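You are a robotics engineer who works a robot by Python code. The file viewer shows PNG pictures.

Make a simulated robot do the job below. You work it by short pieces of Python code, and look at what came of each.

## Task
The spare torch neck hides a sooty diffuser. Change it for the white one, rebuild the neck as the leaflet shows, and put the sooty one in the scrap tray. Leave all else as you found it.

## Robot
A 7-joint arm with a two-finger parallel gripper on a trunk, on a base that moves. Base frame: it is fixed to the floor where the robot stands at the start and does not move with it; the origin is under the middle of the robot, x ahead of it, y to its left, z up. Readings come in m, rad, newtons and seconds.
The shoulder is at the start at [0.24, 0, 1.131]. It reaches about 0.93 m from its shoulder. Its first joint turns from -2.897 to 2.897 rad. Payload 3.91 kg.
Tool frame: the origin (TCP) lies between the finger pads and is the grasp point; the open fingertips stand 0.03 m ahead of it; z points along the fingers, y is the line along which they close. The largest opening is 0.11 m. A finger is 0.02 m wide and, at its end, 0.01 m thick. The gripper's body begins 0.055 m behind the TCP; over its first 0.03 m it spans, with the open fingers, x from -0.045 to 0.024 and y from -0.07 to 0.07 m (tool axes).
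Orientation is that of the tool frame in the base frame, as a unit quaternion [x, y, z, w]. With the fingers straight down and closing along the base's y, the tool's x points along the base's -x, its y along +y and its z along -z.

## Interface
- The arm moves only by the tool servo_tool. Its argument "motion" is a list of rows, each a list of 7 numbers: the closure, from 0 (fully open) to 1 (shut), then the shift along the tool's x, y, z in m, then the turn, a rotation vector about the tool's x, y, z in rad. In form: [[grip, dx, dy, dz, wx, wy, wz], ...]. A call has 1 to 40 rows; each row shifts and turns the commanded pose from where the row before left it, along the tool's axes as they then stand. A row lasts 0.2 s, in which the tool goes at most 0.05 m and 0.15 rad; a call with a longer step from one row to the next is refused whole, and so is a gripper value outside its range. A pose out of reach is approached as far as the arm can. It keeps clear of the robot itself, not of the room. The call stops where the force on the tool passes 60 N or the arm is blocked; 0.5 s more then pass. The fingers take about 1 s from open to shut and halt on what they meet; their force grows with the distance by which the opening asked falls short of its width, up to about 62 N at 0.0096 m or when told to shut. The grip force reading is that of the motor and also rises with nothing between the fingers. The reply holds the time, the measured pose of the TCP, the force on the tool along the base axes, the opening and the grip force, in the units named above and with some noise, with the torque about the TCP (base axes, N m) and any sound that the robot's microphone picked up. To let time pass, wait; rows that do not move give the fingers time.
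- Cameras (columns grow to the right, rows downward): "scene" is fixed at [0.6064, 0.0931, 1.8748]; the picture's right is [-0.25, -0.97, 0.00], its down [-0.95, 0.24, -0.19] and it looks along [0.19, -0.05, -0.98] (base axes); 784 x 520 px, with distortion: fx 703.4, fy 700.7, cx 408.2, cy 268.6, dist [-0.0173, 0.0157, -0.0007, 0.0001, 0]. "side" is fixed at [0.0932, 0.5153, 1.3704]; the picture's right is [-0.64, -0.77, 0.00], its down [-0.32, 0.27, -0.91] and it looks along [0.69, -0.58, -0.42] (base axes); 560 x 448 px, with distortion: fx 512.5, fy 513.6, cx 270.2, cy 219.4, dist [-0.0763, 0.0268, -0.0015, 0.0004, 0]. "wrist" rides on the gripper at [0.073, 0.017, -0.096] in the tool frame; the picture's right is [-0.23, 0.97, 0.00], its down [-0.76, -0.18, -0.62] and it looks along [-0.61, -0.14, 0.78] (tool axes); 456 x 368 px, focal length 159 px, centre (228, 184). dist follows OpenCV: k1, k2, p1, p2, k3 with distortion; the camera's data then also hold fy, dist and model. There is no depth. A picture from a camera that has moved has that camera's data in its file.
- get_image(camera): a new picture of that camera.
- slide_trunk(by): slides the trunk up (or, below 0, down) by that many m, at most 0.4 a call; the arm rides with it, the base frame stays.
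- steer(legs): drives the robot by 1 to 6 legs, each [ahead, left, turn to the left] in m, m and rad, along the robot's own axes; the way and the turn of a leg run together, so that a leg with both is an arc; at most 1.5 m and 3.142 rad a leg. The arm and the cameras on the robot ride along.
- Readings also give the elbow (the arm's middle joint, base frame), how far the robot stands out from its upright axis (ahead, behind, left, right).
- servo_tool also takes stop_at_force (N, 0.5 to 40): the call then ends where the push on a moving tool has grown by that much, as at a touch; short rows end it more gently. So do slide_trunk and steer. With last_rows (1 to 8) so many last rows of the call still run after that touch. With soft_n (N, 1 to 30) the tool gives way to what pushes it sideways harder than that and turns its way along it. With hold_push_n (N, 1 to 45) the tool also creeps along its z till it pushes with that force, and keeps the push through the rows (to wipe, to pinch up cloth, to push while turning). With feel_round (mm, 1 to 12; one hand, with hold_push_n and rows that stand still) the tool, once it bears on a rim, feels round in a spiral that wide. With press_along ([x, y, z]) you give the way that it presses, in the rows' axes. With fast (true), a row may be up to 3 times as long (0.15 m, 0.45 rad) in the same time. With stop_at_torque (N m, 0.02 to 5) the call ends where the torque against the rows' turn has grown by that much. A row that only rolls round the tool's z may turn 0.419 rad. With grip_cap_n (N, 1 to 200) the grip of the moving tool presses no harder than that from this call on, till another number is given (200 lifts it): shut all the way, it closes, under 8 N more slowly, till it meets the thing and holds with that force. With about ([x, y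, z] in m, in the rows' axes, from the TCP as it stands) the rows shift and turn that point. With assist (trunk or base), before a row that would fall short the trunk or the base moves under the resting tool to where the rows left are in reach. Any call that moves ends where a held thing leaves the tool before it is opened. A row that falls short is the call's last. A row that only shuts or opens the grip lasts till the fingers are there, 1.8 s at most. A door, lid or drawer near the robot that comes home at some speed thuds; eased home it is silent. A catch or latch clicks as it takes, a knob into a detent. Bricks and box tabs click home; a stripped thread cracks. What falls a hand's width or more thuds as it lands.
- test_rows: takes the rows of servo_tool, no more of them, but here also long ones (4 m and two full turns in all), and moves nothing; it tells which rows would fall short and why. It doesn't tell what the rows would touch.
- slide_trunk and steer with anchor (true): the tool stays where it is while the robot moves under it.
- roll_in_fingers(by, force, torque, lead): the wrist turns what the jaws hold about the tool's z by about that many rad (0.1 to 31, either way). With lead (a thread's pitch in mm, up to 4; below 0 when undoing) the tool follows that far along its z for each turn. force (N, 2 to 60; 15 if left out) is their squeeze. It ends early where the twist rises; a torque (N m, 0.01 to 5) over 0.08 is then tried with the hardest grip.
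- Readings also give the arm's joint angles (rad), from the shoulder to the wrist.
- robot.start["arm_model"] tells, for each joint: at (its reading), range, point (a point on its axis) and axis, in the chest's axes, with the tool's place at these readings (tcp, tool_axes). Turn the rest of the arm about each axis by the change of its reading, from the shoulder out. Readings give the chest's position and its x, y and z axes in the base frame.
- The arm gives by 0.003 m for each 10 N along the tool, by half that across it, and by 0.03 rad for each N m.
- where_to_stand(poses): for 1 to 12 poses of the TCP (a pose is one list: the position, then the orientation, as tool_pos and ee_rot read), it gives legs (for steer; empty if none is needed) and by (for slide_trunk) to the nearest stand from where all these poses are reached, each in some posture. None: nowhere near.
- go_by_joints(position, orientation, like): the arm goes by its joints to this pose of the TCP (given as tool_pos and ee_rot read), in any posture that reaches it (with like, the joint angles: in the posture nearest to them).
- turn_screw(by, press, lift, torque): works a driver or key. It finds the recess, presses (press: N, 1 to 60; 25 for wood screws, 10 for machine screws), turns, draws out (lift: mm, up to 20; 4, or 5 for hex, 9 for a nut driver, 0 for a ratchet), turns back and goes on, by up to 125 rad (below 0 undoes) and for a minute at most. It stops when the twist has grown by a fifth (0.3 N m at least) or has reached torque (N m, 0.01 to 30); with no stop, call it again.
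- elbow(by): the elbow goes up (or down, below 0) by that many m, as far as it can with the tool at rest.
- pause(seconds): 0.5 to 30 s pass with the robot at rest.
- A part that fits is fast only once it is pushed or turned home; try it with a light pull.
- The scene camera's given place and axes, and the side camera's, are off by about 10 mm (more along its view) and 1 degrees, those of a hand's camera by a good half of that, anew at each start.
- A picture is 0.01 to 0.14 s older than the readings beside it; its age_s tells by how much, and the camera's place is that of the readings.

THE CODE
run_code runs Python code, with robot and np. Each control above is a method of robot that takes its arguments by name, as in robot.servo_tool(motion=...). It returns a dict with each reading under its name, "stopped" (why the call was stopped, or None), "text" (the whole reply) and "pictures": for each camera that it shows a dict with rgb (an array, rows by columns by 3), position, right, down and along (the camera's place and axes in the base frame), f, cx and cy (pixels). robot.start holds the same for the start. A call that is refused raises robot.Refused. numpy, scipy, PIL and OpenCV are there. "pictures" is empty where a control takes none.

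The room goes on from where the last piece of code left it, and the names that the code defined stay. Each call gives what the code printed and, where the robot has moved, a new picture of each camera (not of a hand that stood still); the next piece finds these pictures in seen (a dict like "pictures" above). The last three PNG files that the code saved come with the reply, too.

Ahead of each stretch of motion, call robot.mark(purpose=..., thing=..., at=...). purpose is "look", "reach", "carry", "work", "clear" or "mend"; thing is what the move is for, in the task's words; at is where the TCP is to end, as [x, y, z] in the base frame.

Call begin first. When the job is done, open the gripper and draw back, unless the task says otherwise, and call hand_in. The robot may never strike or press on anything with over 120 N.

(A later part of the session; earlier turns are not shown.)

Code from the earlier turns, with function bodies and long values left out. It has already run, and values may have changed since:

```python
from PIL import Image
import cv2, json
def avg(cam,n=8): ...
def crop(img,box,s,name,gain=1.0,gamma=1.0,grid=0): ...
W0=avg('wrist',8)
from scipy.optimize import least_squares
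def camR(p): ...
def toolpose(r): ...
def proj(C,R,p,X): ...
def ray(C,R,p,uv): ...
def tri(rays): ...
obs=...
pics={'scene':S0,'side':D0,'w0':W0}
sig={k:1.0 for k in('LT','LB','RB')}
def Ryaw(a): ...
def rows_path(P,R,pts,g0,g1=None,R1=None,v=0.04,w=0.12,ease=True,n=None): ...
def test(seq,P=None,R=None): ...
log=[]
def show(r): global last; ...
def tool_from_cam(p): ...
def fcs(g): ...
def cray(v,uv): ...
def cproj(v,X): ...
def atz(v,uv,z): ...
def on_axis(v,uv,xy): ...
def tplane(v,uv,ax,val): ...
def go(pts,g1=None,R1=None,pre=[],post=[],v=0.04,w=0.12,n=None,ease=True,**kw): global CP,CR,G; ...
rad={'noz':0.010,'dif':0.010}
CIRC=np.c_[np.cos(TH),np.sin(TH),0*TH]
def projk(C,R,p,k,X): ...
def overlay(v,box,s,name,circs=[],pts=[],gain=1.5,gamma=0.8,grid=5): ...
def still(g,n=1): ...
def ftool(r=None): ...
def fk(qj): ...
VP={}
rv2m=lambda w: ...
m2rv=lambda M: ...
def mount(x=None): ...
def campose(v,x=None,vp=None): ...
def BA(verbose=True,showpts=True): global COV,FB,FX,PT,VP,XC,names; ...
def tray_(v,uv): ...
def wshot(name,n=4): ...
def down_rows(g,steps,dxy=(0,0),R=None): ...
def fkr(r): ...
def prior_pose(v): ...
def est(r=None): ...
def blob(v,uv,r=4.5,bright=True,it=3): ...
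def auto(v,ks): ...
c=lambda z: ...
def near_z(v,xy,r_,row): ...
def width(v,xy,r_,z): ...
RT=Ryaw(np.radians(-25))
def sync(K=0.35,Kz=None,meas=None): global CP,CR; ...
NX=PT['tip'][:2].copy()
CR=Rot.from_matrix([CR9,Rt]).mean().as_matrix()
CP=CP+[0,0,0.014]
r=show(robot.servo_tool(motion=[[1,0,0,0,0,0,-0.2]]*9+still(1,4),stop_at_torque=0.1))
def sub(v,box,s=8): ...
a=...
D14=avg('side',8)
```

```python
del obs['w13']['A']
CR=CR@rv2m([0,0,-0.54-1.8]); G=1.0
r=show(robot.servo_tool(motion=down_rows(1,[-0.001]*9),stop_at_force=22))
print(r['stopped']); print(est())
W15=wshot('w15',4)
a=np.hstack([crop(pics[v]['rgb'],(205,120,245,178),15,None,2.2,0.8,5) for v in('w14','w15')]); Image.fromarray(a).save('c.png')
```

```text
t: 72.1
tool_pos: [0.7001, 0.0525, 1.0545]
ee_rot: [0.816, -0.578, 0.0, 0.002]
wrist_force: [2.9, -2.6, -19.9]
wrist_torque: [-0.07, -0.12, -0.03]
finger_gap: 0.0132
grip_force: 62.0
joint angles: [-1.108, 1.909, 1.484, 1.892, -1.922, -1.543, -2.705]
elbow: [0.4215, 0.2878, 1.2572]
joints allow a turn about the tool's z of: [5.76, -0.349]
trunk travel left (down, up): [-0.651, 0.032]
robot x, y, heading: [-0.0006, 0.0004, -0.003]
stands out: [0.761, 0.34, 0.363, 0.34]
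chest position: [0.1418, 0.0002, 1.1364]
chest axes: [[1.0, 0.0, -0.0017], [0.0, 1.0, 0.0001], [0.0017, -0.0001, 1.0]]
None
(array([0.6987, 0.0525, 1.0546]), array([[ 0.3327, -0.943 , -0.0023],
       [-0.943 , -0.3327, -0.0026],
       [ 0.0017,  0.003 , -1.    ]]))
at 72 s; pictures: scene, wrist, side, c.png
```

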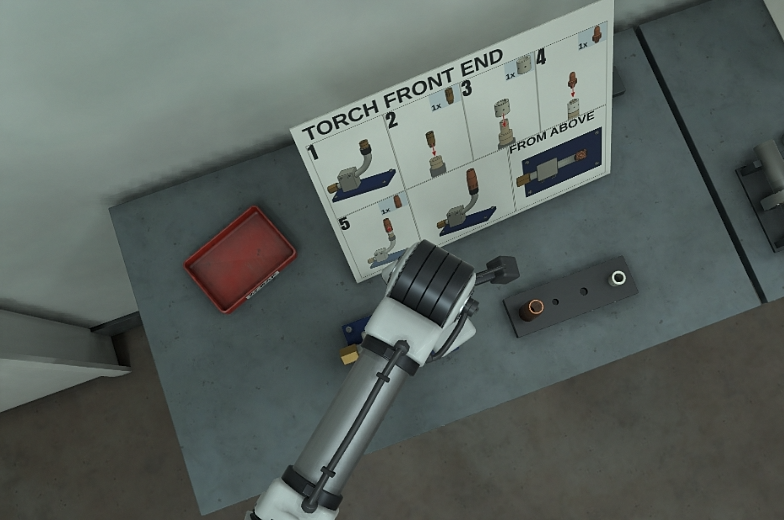

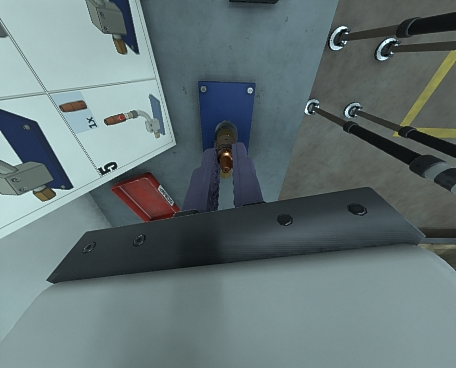

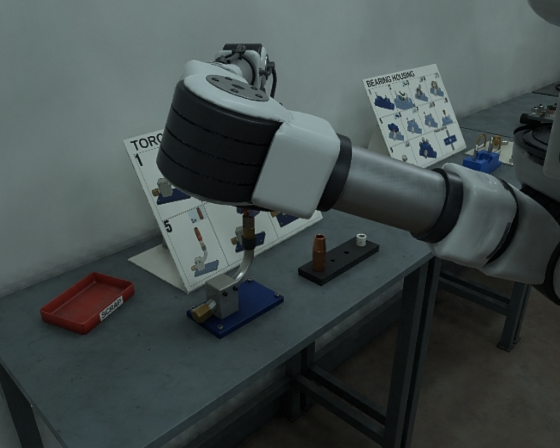

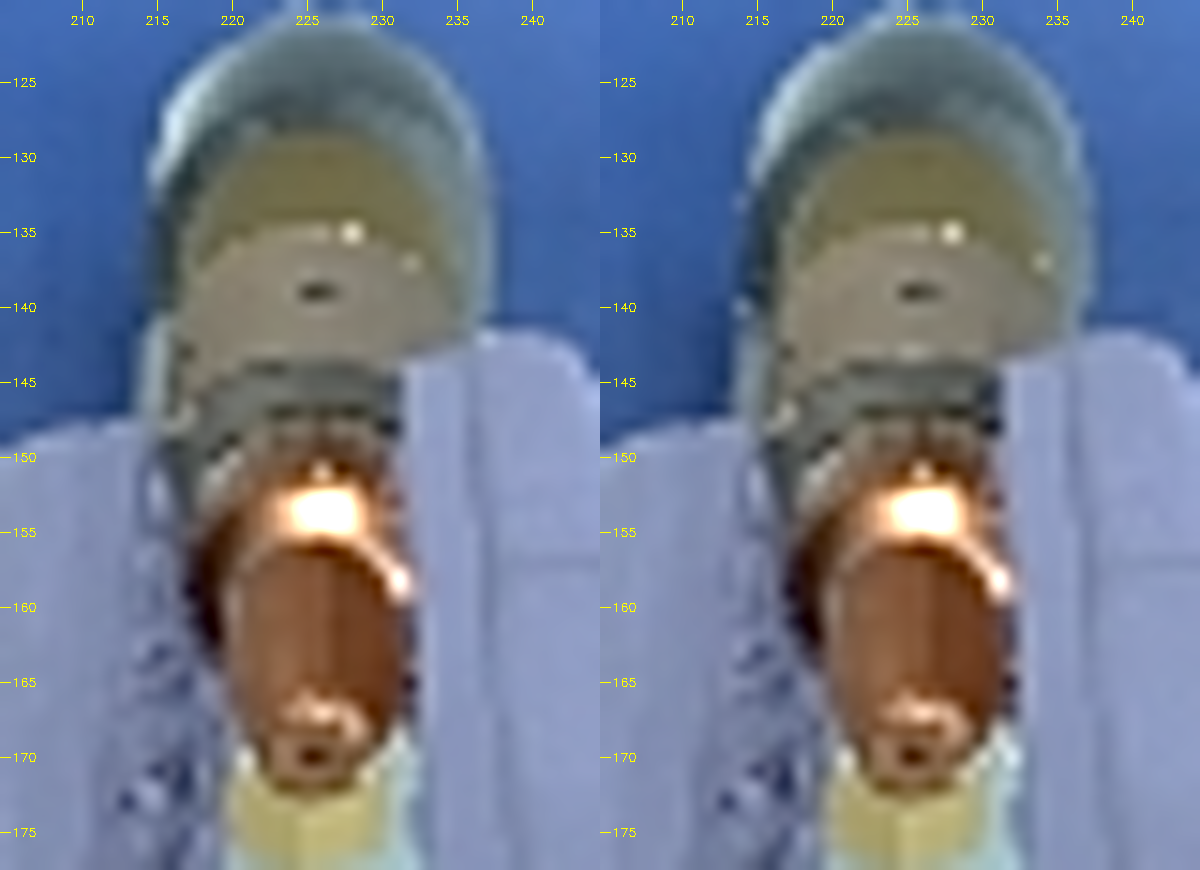

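```python
def zrow(g,dz=0,w=0,dxy=(0,0)):
    """one row: rise dz (base), roll w about the tool's z; keeps CP, CR"""
    global CP,CR,G
    d=np.array([dxy[0],dxy[1],dz]); row=[g]+list(map(float,CR.T@d))+[0,0,float(w)]
    CP=CP+d; CR=CR@rv2m([0,0,w]); G=g; return row
def spin(g,ang,dz=0):
    n=int(np.ceil(abs(ang)/0.41))+1; wts=np.ones(n); wts[[0,-1]]=0.5; wts/=wts.sum()
    return [zrow(g,dz*k,ang*k) for k in wts]
CP=CP+[0,0,0.009]
S300=np.radians(300)
robot.mark(purpose='work',thing='contact tip',at=[*NX,1.055])
rows=[zrow(1,-0.0045,0,(0.0005,0)),zrow(1,-0.004),zrow(0.79)]+spin(0.79,S300)+[zrow(1),zrow(1)]+spin(1,-S300,0.003)+[zrow(1)]*3
print(len(rows)); print(robot.test_rows(motion=rows)['text'])
r=show(robot.servo_tool(motion=rows)); print(r['stopped'],CP,est()[0])
W16=wshot('w16',4)
a=np.hstack([crop(pics[v]['rgb'],(205,120,245,178),15,None,2.2,0.8,5) for v in('w14','w16')]); Image.fromarray(a).save('c.png')
```

```text
36
every row is in reach
t: 80.4
tool_pos: [0.6988, 0.053, 1.0565]
ee_rot: [0.816, -0.579, -0.001, -0.002]
wrist_force: [1.2, 2.9, -2.2]
mean force: [0.63, 2.78, -1.68]
wrist_torque: [0.04, 0.07, -0.02]
finger_gap: 0.0132
grip_force: 62.3
joint angles: [-1.107, 1.923, 1.491, 1.89, -1.927, -1.534, -2.698]
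elbow: [0.4234, 0.2846, 1.2631]
joints allow a turn about the tool's z of: [5.76, -0.349]
trunk travel left (down, up): [-0.651, 0.032]
robot x, y, heading: [-0.0006, 0.0004, -0.003]
stands out: [0.76, 0.34, 0.362, 0.34]
chest position: [0.1393, 0.0005, 1.1347]
chest axes: [[1.0, 0.0, -0.0002], [0.0, 1.0, -0.0002], [0.0002, 0.0002, 1.0]]
None [0.6992 0.0527 1.0561] [0.6992 0.0531 1.0559]
at 80 s; pictures: scene, wrist, side, c.png
```

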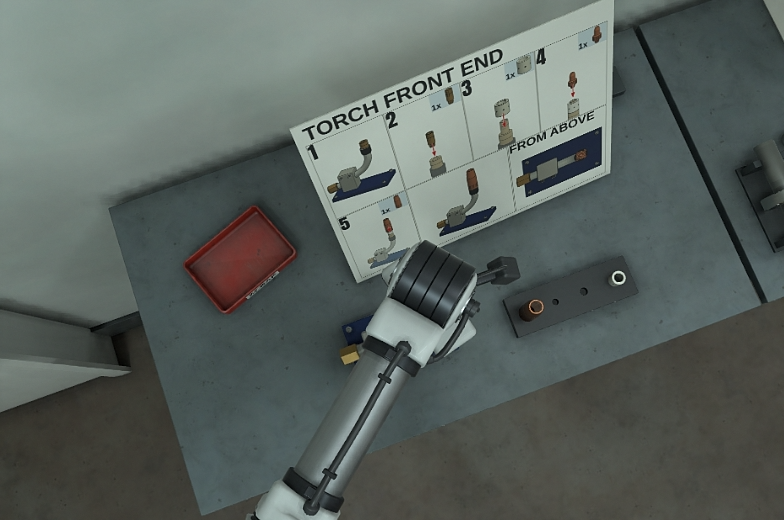

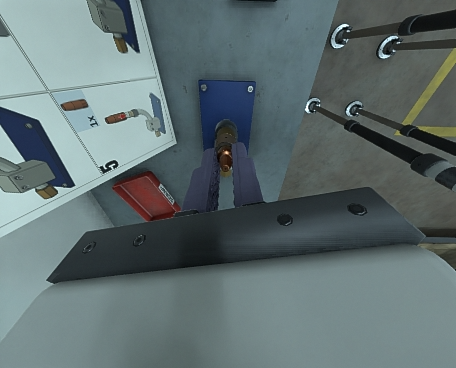

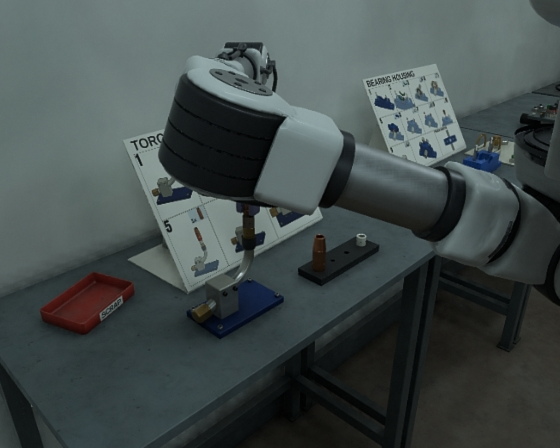

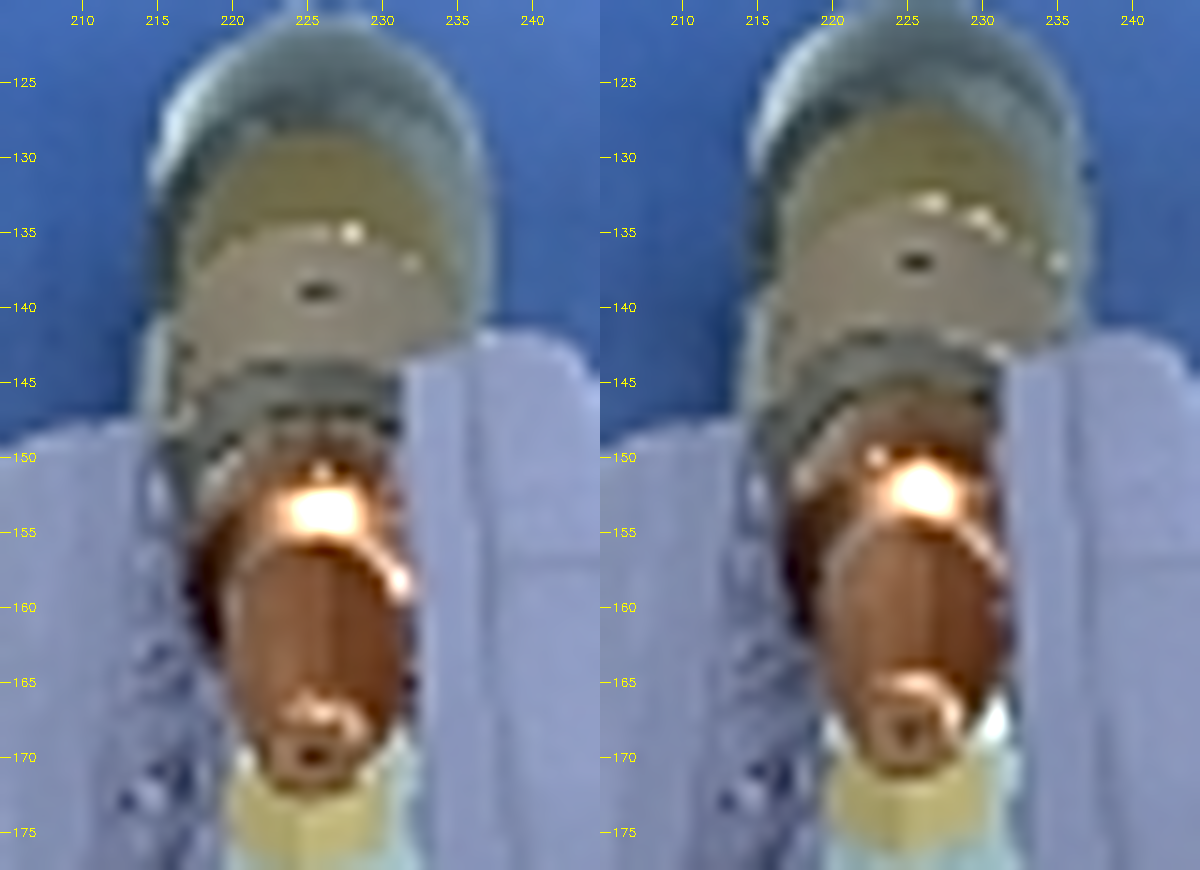

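```python
def tipz(v,ks='BC'):
    auto(v,ks); locate(v)
    u0=cproj(v,[*NX,VP[v][0][2]-0.0075])[0]
    g=pics[v]['rgb'][...,0]; x0,y0=np.round(u0).astype(int); a=cv2.resize(g[y0-4:y0+5,x0-4:x0+5],None,fx=10,fy=10,interpolation=cv2.INTER_CUBIC)
    sub_=a[25:65,25:65]; iy,ix=np.unravel_index(sub_.argmin(),sub_.shape); u=(x0-4+(ix+25+.5)/10-.5,y0-4+(iy+25+.5)/10-.5)
    print(v,VP[v][0],np.round(u,2),on_axis(v,u,NX))
def locate(v,sp=0.0004,sr=0.001):
    P,Rt=VP[v]; cm,Rm=mount(); ks=[k for k in obs[v] if k in PT]
    def f(d):
        P2,R2=P+d[:3],rv2m(d[3:])@Rt
        e=[(projk(P2+R2@cm,R2@Rm,pics[v],k,PT[k])-obs[v][k])/sig.get(k,0.25) for k in ks]
        return np.r_[d[:3]/sp,d[3:]/sr,np.concatenate(e)]
    d=least_squares(f,np.zeros(6),x_scale=0.001,loss='soft_l1',f_scale=2).x; VP[v]=(P+d[:3],rv2m(d[3:])@Rt); return VP[v]
tipz('w15'); tipz('w16')
def stroke(dz0=-0.0018,up=0.003,dxy=(0,0)):
    return [zrow(0.79,0,0)]+spin(0.79,S300,dz0)+[zrow(1,0,0,dxy),zrow(1)]+spin(1,-S300,up)+[zrow(1)]*3
r=show(robot.servo_tool(motion=stroke(dxy=(0.0001,0.0002)))); print(r['stopped'],CP,est()[0])
W17=wshot('w17',4); tipz('w17')
a=np.hstack([crop(pics[v]['rgb'],(205,120,245,178),15,None,2.2,0.8,5) for v in('w16','w17')]); Image.fromarray(a).save('c.png')
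```

```text
w15 B (203.03, 88.4) [0.22 0.13]
w15 C (249.63, 89.99) [0.5  0.46]
w15 [0.6991 0.0523 1.0545] [225.35 169.95] (np.float64(1.0467936164779619), np.float64(0.0001675140976283598))
w16 B (203.42, 87.0) [-0.12 -0.09]
w16 C (249.89, 88.43) [0.02 0.2 ]
w16 [0.6991 0.0531 1.0558] [225.05 168.25] (np.float64(1.0468568053306715), np.float64(0.0005757277712312498))
t: 88.6
tool_pos: [0.7009, 0.0528, 1.0571]
ee_rot: [0.815, -0.579, -0.003, -0.003]
wrist_force: [-1.6, 2.5, -2.4]
mean force: [-2.3, 2.3, -2.72]
wrist_torque: [0.1, 0.01, -0.02]
finger_gap: 0.0121
grip_force: 62.1
joint angles: [-1.101, 1.906, 1.484, 1.887, -1.915, -1.553, -2.704]
elbow: [0.4252, 0.2839, 1.2596]
joints allow a turn about the tool's z of: [5.76, -0.349]
trunk travel left (down, up): [-0.651, 0.032]
robot x, y, heading: [-0.0006, 0.0004, -0.003]
stands out: [0.761, 0.34, 0.362, 0.34]
chest position: [0.1395, 0.0016, 1.1369]
chest axes: [[1.0, 0.0002, 0.0], [-0.0002, 1.0, -0.0003], [0.0, 0.0003, 1.0]]
None [0.6993 0.0529 1.0573] [0.7   0.053 1.056]
w17 B (203.2, 86.51) [-0.31 -0.24]
w17 C (249.68, 88.05) [-0.21  0.19]
w17 [0.6998 0.053  1.056 ] [225.25 168.75] (np.float64(1.0475197213863008), np.float64(0.00097964632164195))
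at 89 s; pictures: scene, wrist, side, c.png
```

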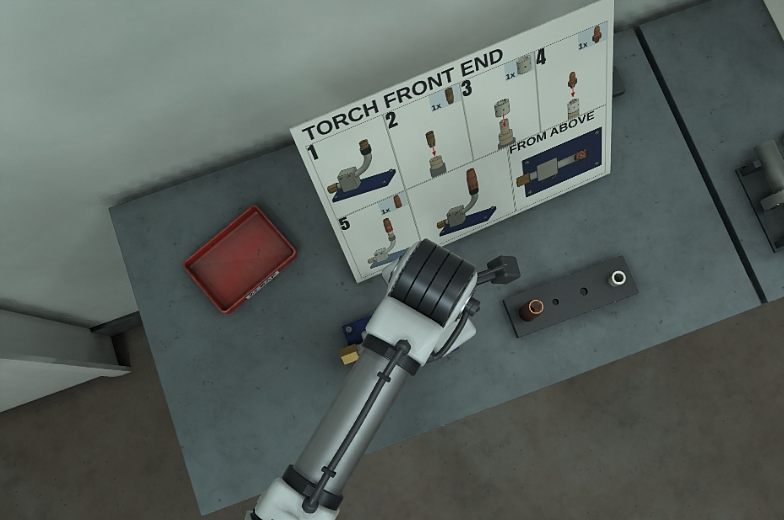

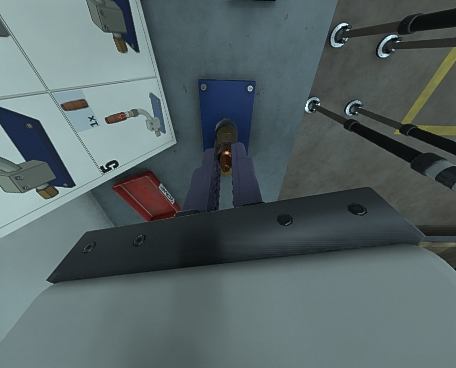

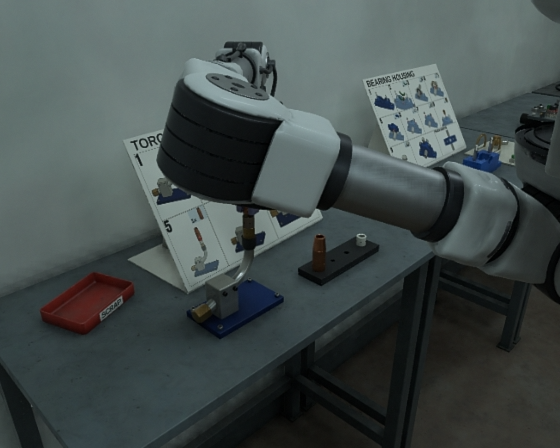

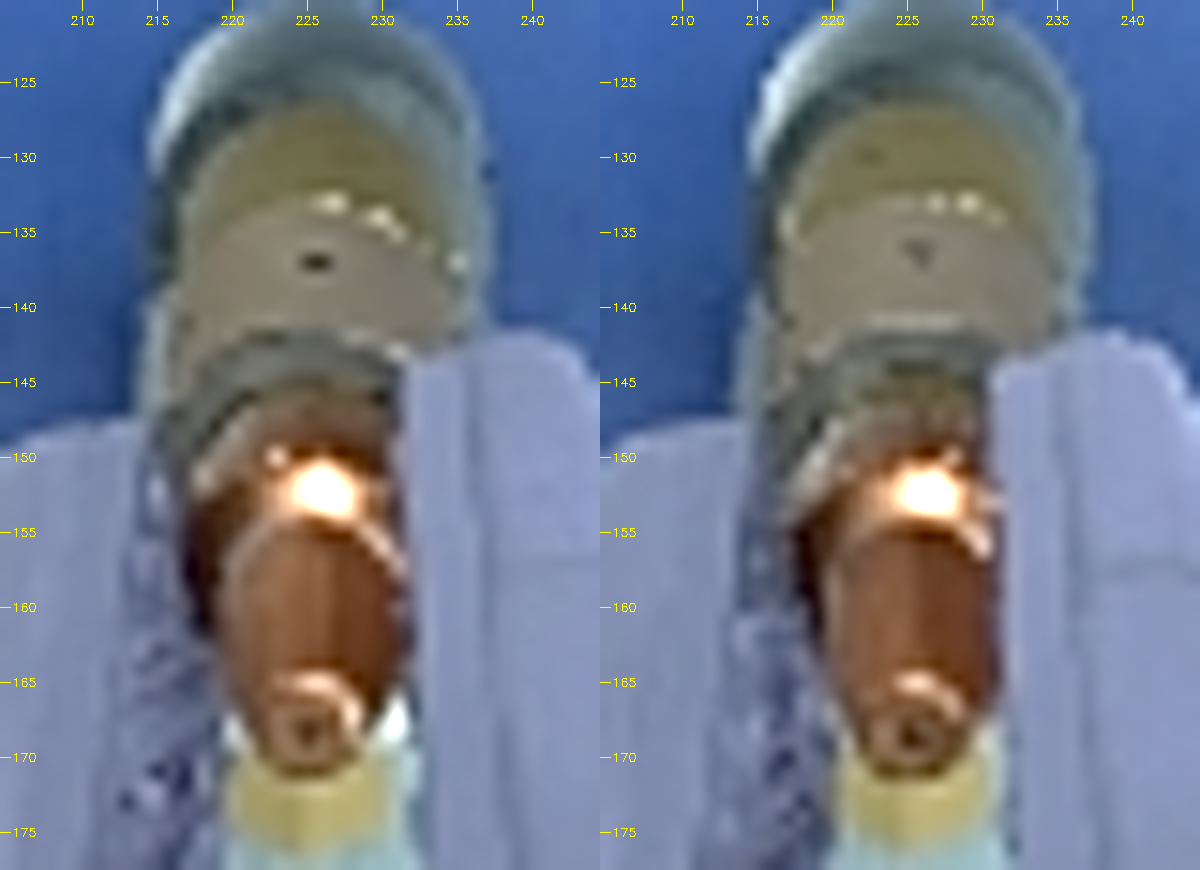

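```python
turned=0.54+1.8+2*S300
k=18; dz0=-0.0024; dxy=(-0.0002,0.0002)
for i in range(3):
    r=robot.servo_tool(motion=stroke(dz0=dz0,up=0.0038,dxy=dxy)); last=r; log.append(r); turned+=S300
    mf=np.array(r['mean force']); print(r['t'],r['stopped'],'mean F',mf,'gap',r['finger_gap'],'cmd',CP,[l for l in r['text'].split('\n') if 'heard' in l],'turns',turned/2/np.pi)
    v='w%d'%k; wshot(v,3); tipz(v); k+=1
    dz0=-0.003; dxy=tuple(np.clip(mf[:2]/6700*0.4,-0.0003,0.0003))
    if mf[2]>-1.8 or r['stopped']: break
a=np.hstack([crop(pics['w%d'%j]['rgb'],(205,120,245,178),10,None,2.2,0.8,5) for j in range(17,k)]); Image.fromarray(a).save('c.png')
```

```text
97.7 None mean F [-0.99 -0.25 -4.51] gap 0.0134 cmd [0.6991 0.0531 1.0587] [] turns 2.872422566835035
w18 B (203.44, 87.7) [ 0.13 -0.14]
w18 C (249.77, 89.09) [0.32 0.28]
w18 [0.6995 0.053  1.0562] [225.05 170.05] (np.float64(1.0496255997539627), np.float64(0.0008520998223945666))
105.8 None mean F [-1.45  0.33 -5.26] gap 0.0131 cmd [0.6991 0.0531 1.0595] [] turns 3.7057559001683686
w19 B (202.96, 87.11) [-0.39  0.12]
w19 C (249.14, 88.2) [-0.44  0.38]
w19 [0.6992 0.0535 1.0567] [224.95 169.35] (np.float64(1.0498914328987763), np.float64(0.0006664147377037823))
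114.2 None mean F [-0.54  0.15 -0.22] gap 0.0132 cmd [0.699  0.0531 1.0603] [] turns 4.539089233501702
w20 B (203.2, 87.34) [0.06 0.25]
w20 C (248.8, 88.52) [0.17 0.55]
w20 [0.6986 0.0529 1.0612] [224.95 169.35] (np.float64(1.0535526133062918), np.float64(7.247837771117574e-05))
at 114 s; pictures: scene, wrist, side, c.png
```

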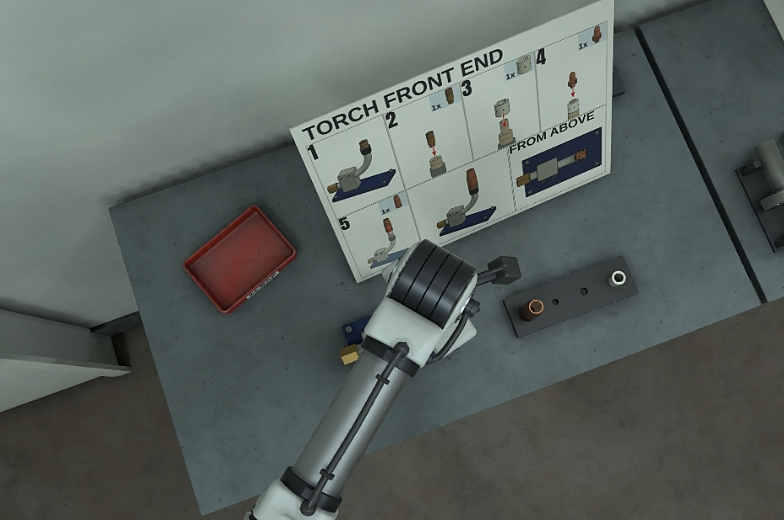

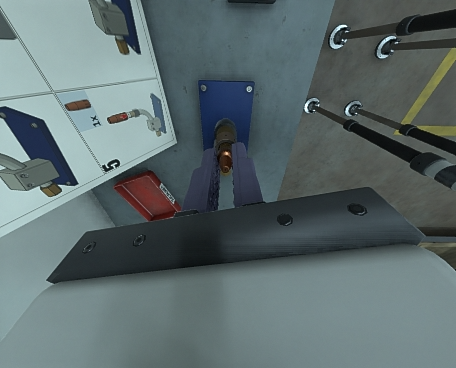

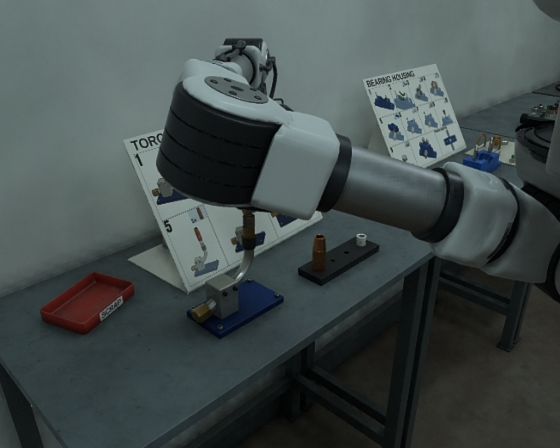

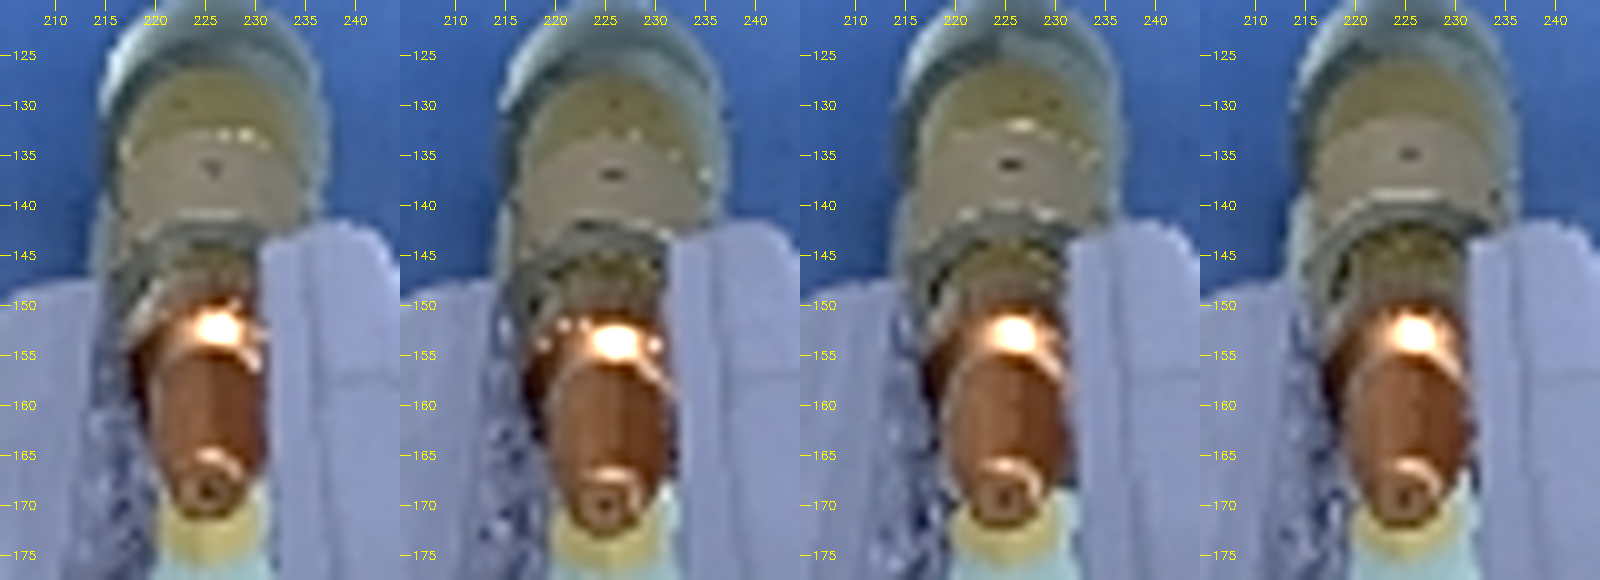

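```python
TIP_FREE=VP['w20'][0].copy(); sync(K=0.4,meas=VP['w20'])
h1=PT['h1'].copy(); RK=Ryaw(np.radians(80))
robot.mark(purpose='carry',thing='contact tip',at=[h1[0],h1[1],0.896])
r=go([[CP[0],CP[1],1.073]],n=3,ease=False,stop_at_force=6)
if not r['stopped']:
    pts=[[CP[0],CP[1],1.095],[h1[0]+0.005,h1[1]+0.06,1.07],[h1[0],h1[1],0.99],[h1[0],h1[1],0.922]]
    print(robot.test_rows(motion=rows_path(CP,CR,pts,1,1,RK,v=0.035))['text'])
    go(pts,R1=RK,v=0.035,post=still(1,1))
    W21=wshot('w21',5); D21=avg('side',8); pics['side21']=D21; S21=avg('scene',8); pics['scene21']=S21
    print(VP['w21'][0]-CP)
    overlay('w21',(170,90,290,200),10,'a.png',[(h1,0.0047),(PT['h2'],0.006)],[PT['h2']],grid=10,gain=2)
    crop(D21['rgb'],(230,190,380,290),8,'b.png',1.8,0.7,10)
    crop(S21['rgb'],(410,303,440,333),28,'c.png',1.6,0.8,5)
```

```text
est [0.6986 0.0529 1.0612] minus cmd (mm) [-0.4 -0.2  0.9] rot [-0.0018  0.0014 -0.0007]
t: 115.3
tool_pos: [0.6986, 0.053, 1.0747]
ee_rot: [0.813, -0.582, 0.0, 0.001]
wrist_force: [-0.2, 1.3, -0.4]
wrist_torque: [0.0, -0.01, 0.0]
finger_gap: 0.0132
grip_force: 61.9
joint angles: [-1.107, 1.908, 1.443, 1.874, -1.93, -1.587, -2.695]
elbow: [0.422, 0.2866, 1.2601]
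joints allow a turn about the tool's z of: [5.76, -0.349]
trunk travel left (down, up): [-0.653, 0.029]
robot x, y, heading: [-0.0006, 0.0004, -0.003]
stands out: [0.76, 0.34, 0.362, 0.34]
chest position: [0.1407, -0.0001, 1.138]
chest axes: [[1.0, 0.0, 0.0], [0.0, 1.0, 0.0], [0.0, 0.0, 1.0]]
every row is in reach
t: 118.4
tool_pos: [0.6866, -0.1436, 0.9253]
ee_rot: [-0.642, 0.767, -0.002, 0.001]
wrist_force: [0.0, 1.4, 9.9]
wrist_torque: [0.0, 0.03, 0.01]
finger_gap: 0.0132
grip_force: 62.6
joint angles: [-0.642, 1.738, 1.696, 1.927, -1.686, -1.393, -2.66]
elbow: [0.5459, 0.1835, 1.1889]
joints allow a turn about the tool's z of: [5.585, -0.349]
trunk travel left (down, up): [-0.646, 0.036]
robot x, y, heading: [-0.0006, 0.0004, -0.003]
stands out: [0.746, 0.34, 0.34, 0.34]
chest position: [0.1383, -0.0001, 1.133]
chest axes: [[1.0, 0.0, 0.0007], [0.0, 1.0, -0.0002], [-0.0007, 0.0002, 1.0]]
[0.0008 0.0006 0.0018]
at 118 s; pictures: scene, wrist, side, a.png, b.png, c.png
```

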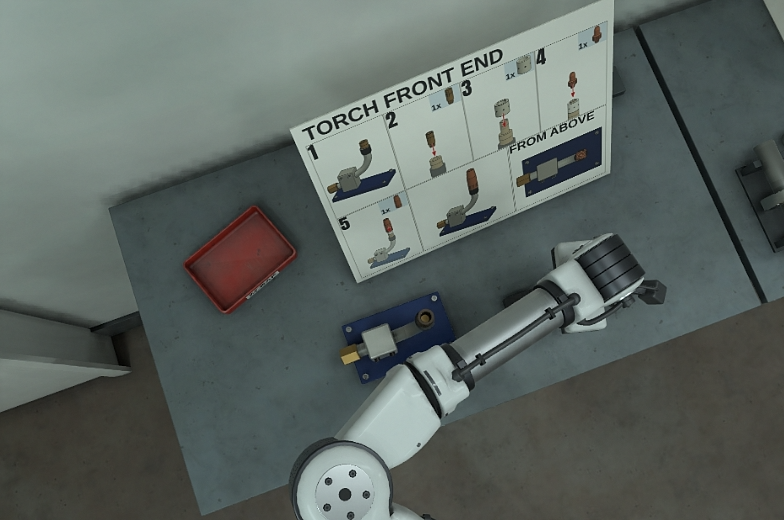

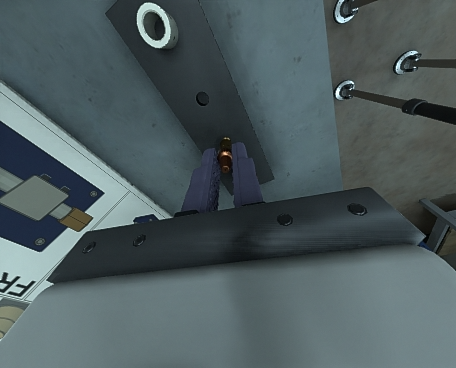

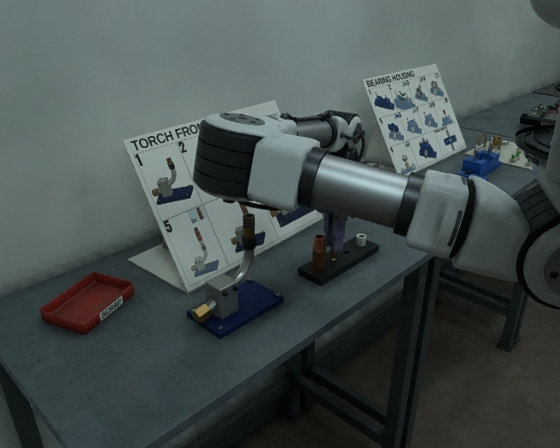

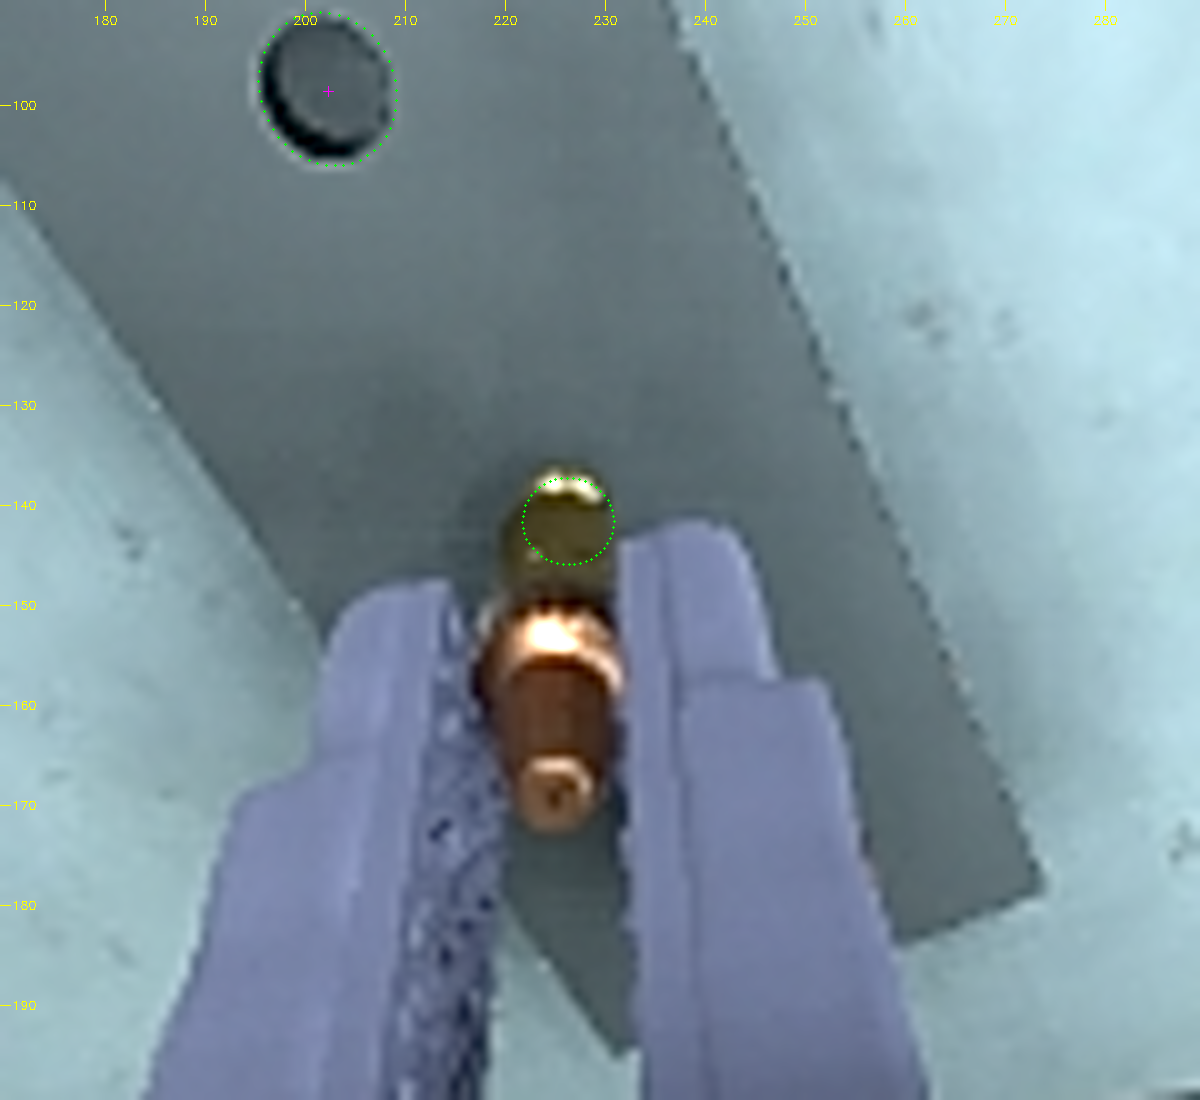

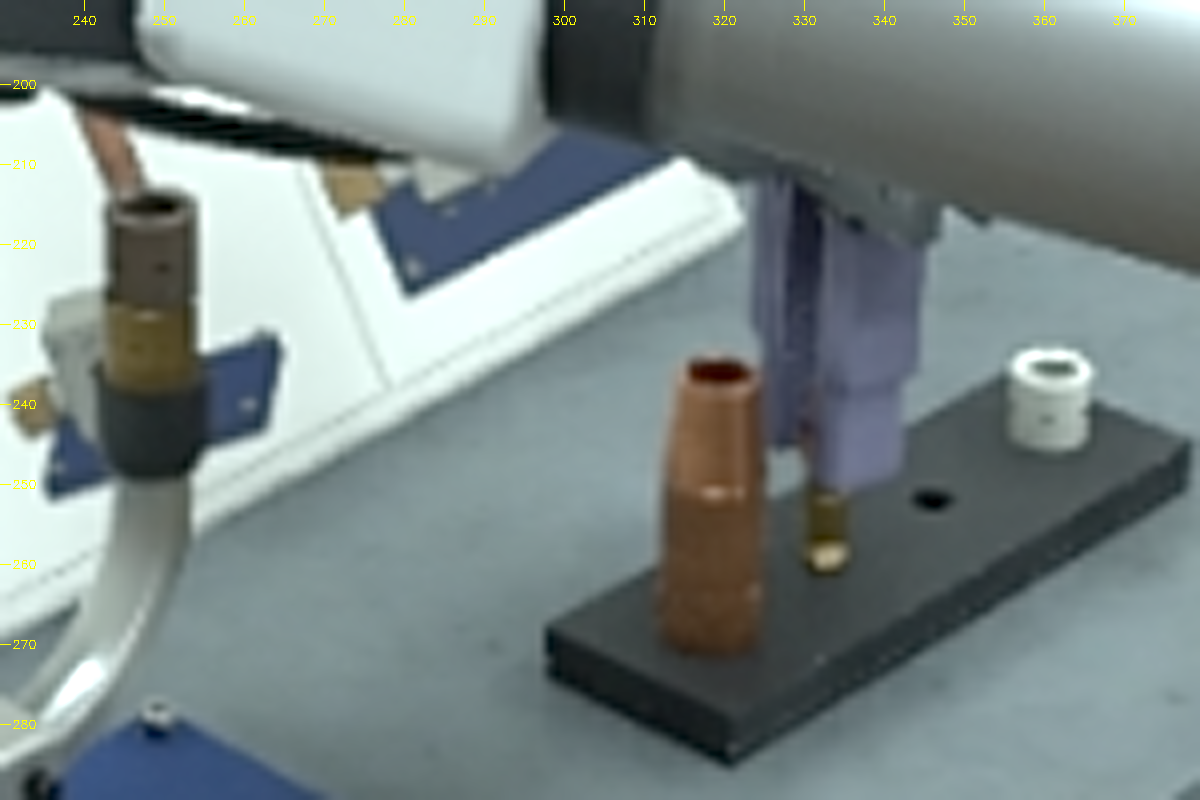

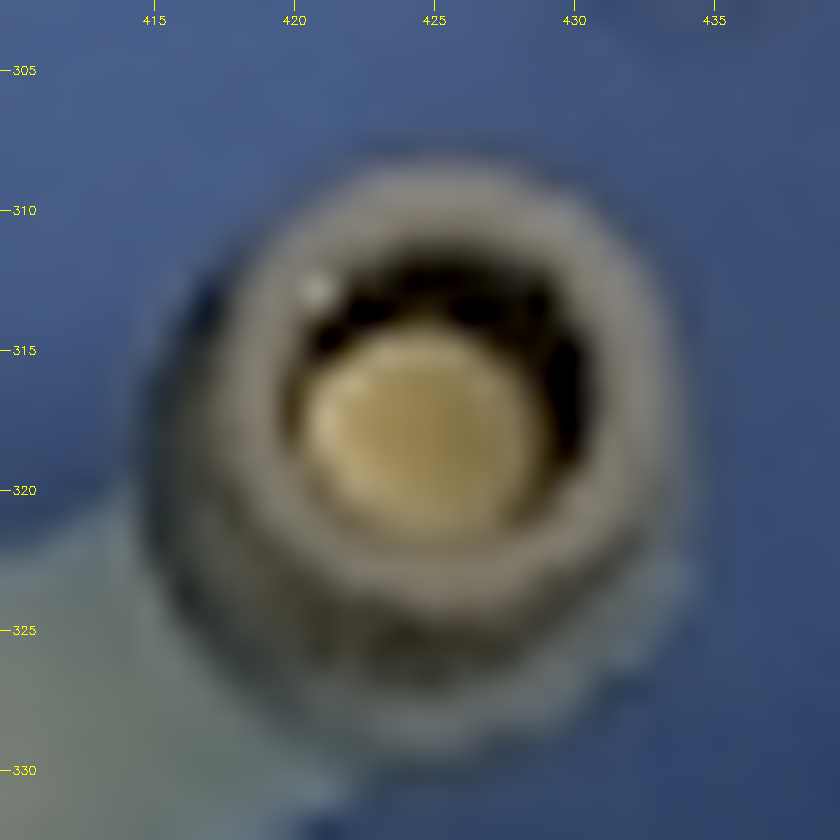

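```python
rad['h2']=0.0056; rad['h1']=0.0045
crop(W21['rgb'],(95,0,225,115),9,'a.png',1.6,0.8,5)
crop(W21['rgb'],(208,128,244,178),20,'b.png',2.2,0.7,5)
crop(D21['rgb'],(320,235,350,268),28,'c.png',2.2,0.7,5)
print(cproj('w21',PT['dif']),cproj('w21',PT['h2']),cproj('w21',PT['r4']),cproj('w21',PT['r1']))
```

```text
[[153.1684  25.1249]] [[202.3114  98.6279]] [[274.8187 179.1563]] [[231.3949 195.7797]]
at 118 s; pictures: a.png, b.png, c.png
```

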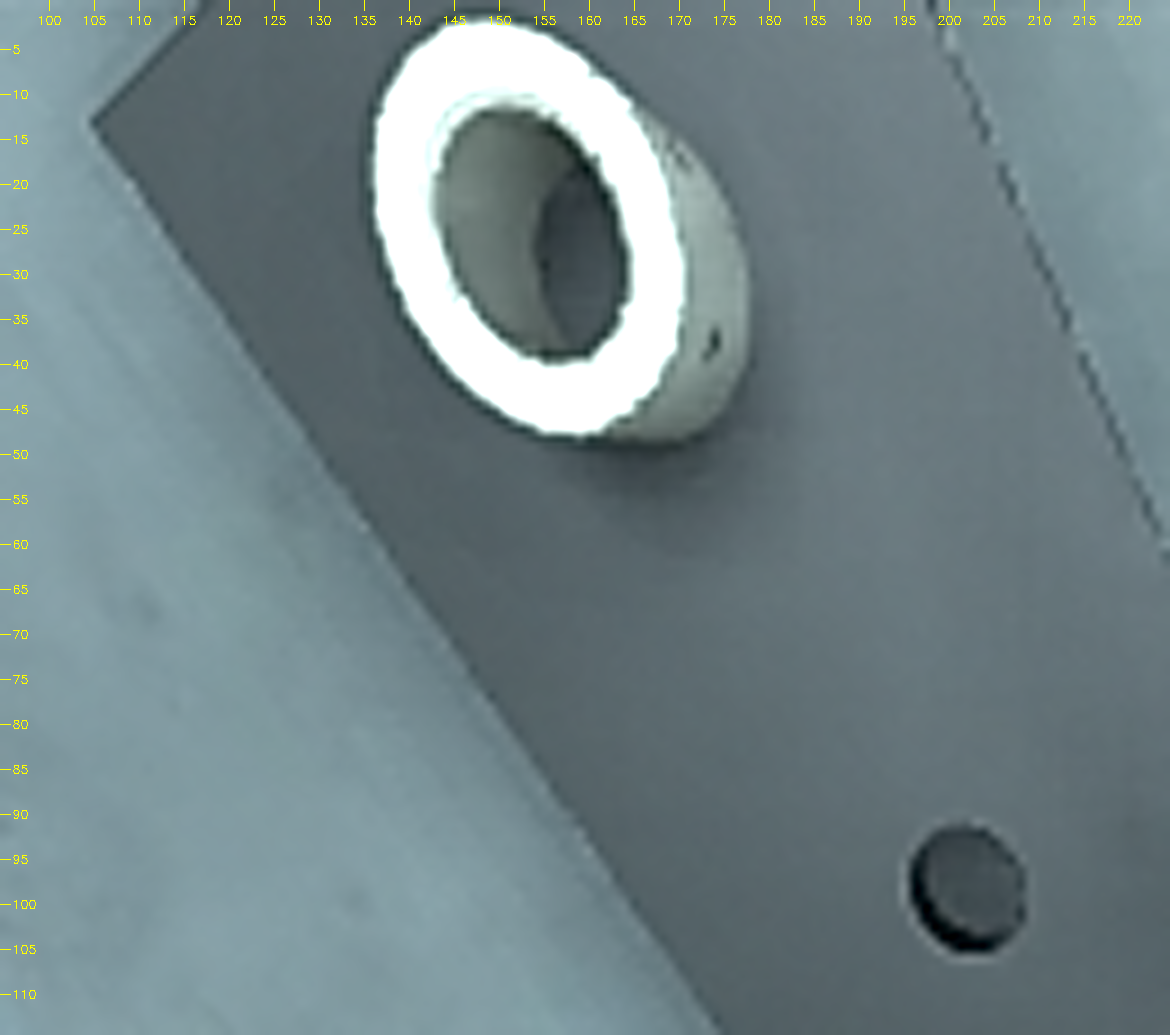

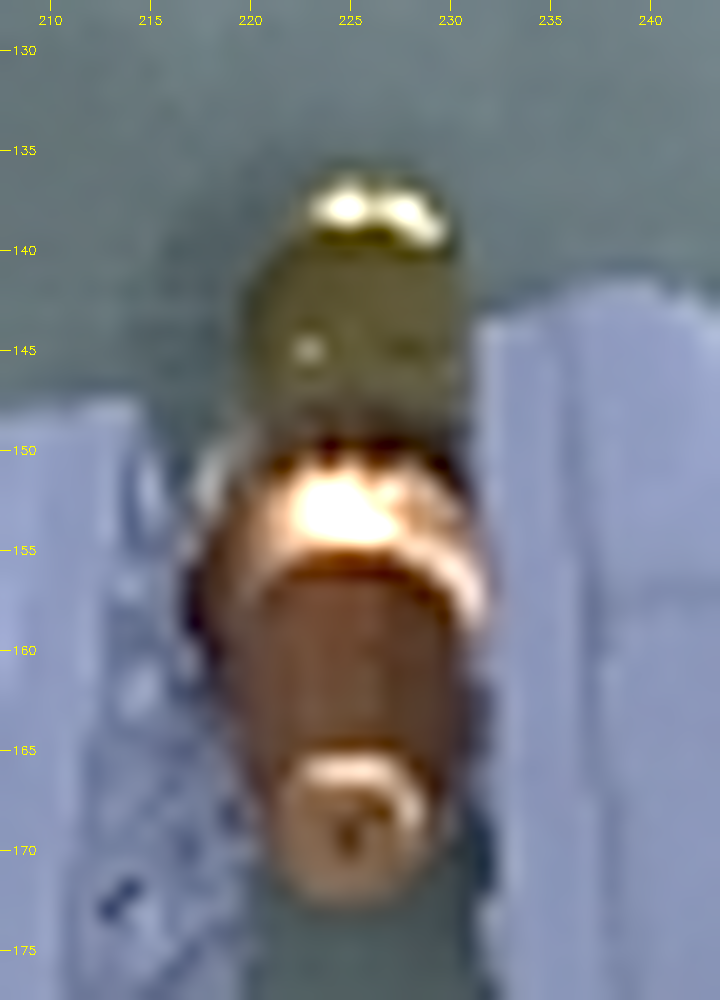

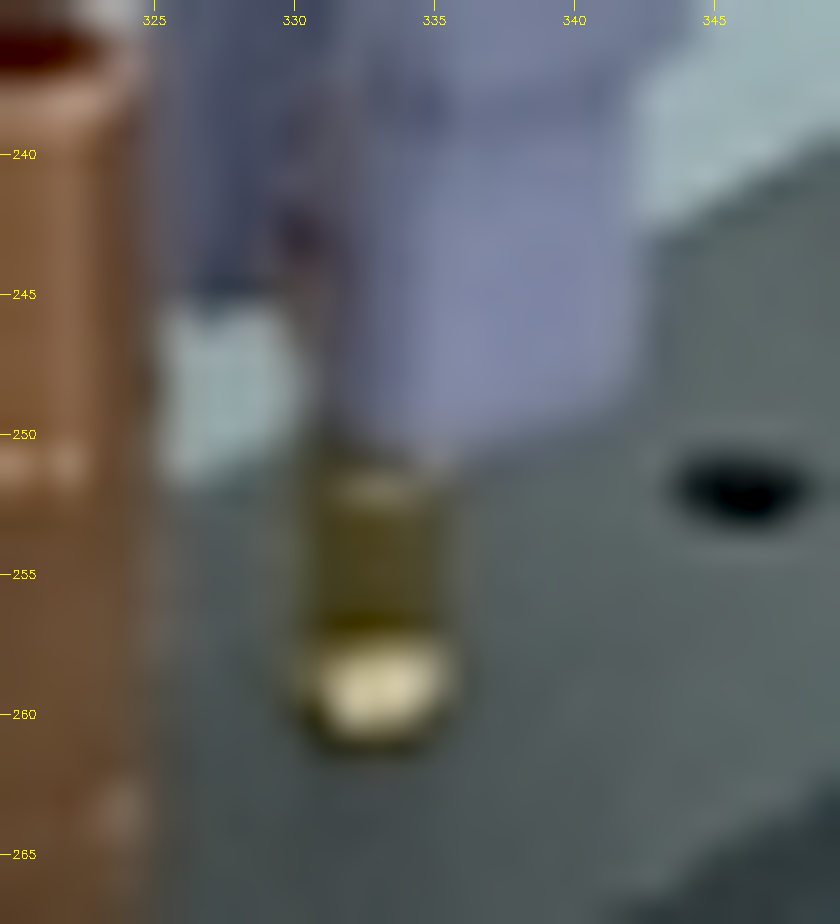

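```python
obs['w21']=dict(dif=(153.3,24.9),h2=(202.1,98.4),r4=(273.8,178.6),r1=(231.2,195.2))
obs['w13'].update(h2=(89.0,124.2),dif=(56.4,134.6),r1=(157.0,125.6))
for v in('w15','w16','w17','w18','w19'): obs.pop(v,None)
BA(showpts=['tip','h1','h2','dif'])
NX=PT['tip'][:2].copy()
cm,Rm=mount()
def tproj(X): return proj(cm,Rm,W0,X)
def tcirc(x,y,z,r_): u=tproj(np.array([x,y,z])+r_*CIRC); return u[:,0].min(),u[:,0].max(),u[:,1].min(),u[:,1].max()
for z,r_ in[(0.0075,0.0),(0.031,0.006),(0.052,0.006),(0.058,0.005)]: print(z,np.round(tcirc(0,0,z,r_),1))
P,Rt=VP['w21']; print('h1 in tool',Rt.T@(PT['h1']-P))
def toverlay(v,box,s,name,circs,**k):
    P,Rt=VP[v]; a=crop(pics[v]['rgb'],box,s,None,k.get('gain',2),0.7,5)
    for X,r_ in circs:
        for u in (tproj(np.array(X)+r_*CIRC)-np.array(box[:2])+0.5)*s: cv2.circle(a,(int(u[0]),int(u[1])),1,(0,255,0),-1)
    for X,r_ in k.get('wc',[]):
        for u in (cproj(v,np.array(X)+r_*CIRC)-np.array(box[:2])+0.5)*s: cv2.circle(a,(int(u[0]),int(u[1])),1,(255,0,255),-1)
    Image.fromarray(a).save(name)
toverlay('w21',(208,128,244,178),20,'a.png',[((0,0,0.0075),0.003),((0,0,0.052),0.006),((0,0,0.058),0.005)],wc=[(PT['h1'],0.0045)])
overlay('w21',(95,0,225,115),9,'b.png',[(PT['dif'],0.0097),(PT['dif'],0.006),([*PT['dif'][:2],0.8644],0.0097),(PT['h2'],0.0056),(PT['h2']-[0,0,0.008],0.0056)])
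```

```text
cost 84.6 finger [-0.0003  0.0014  0.0002] fkbias [-0.0012 -0.0009 -0.0003  0.0001  0.0006 -0.0004]
mount [ 0.001   0.006   0.0031  0.0024  0.0064 -0.0007] [0.0002 0.0007 0.001  0.0015 0.0012 0.0014]
dif [ 0.694  -0.2379  0.8842] [0.0004 0.0005 0.0014]
h1 [ 0.6857 -0.1442  0.8645] [0.0004 0.0005 0.0013]
h2 [ 0.6896 -0.189   0.8645] [0.0004 0.0004 0.0013]
tip [0.6987 0.053  1.0457] [0.0004 0.0004 0.0013]
w20 [0.6986 0.0533 1.0613] [0.0008 0.0018 2.6009]
w21 [ 0.6864 -0.1437  0.9242] [-0.0041  0.0022  2.0934]
[('scene', 'LB', [-1.0, -0.0]), ('side', 'LT', [-0.7, -0.1]), ('w3', 'LB', [-0.7, 0.0]), ('w13', 'D', [-0.1, 0.7]), ('w13', 'dif', [-0.4, -0.6]), ('w13', 'r1', [0.3, 0.8]), ('w21', 'r4', [0.8, 0.0])]
0.0075 [225.3 225.3 169.6 169.6]
0.031 [218.8 232.1 149.1 161.1]
0.052 [219.6 231.6 139.5 150.6]
0.058 [220.8 230.5 138.  147.2]
h1 in tool [0.0005 0.0008 0.0597]
at 118 s; pictures: a.png, b.png
```

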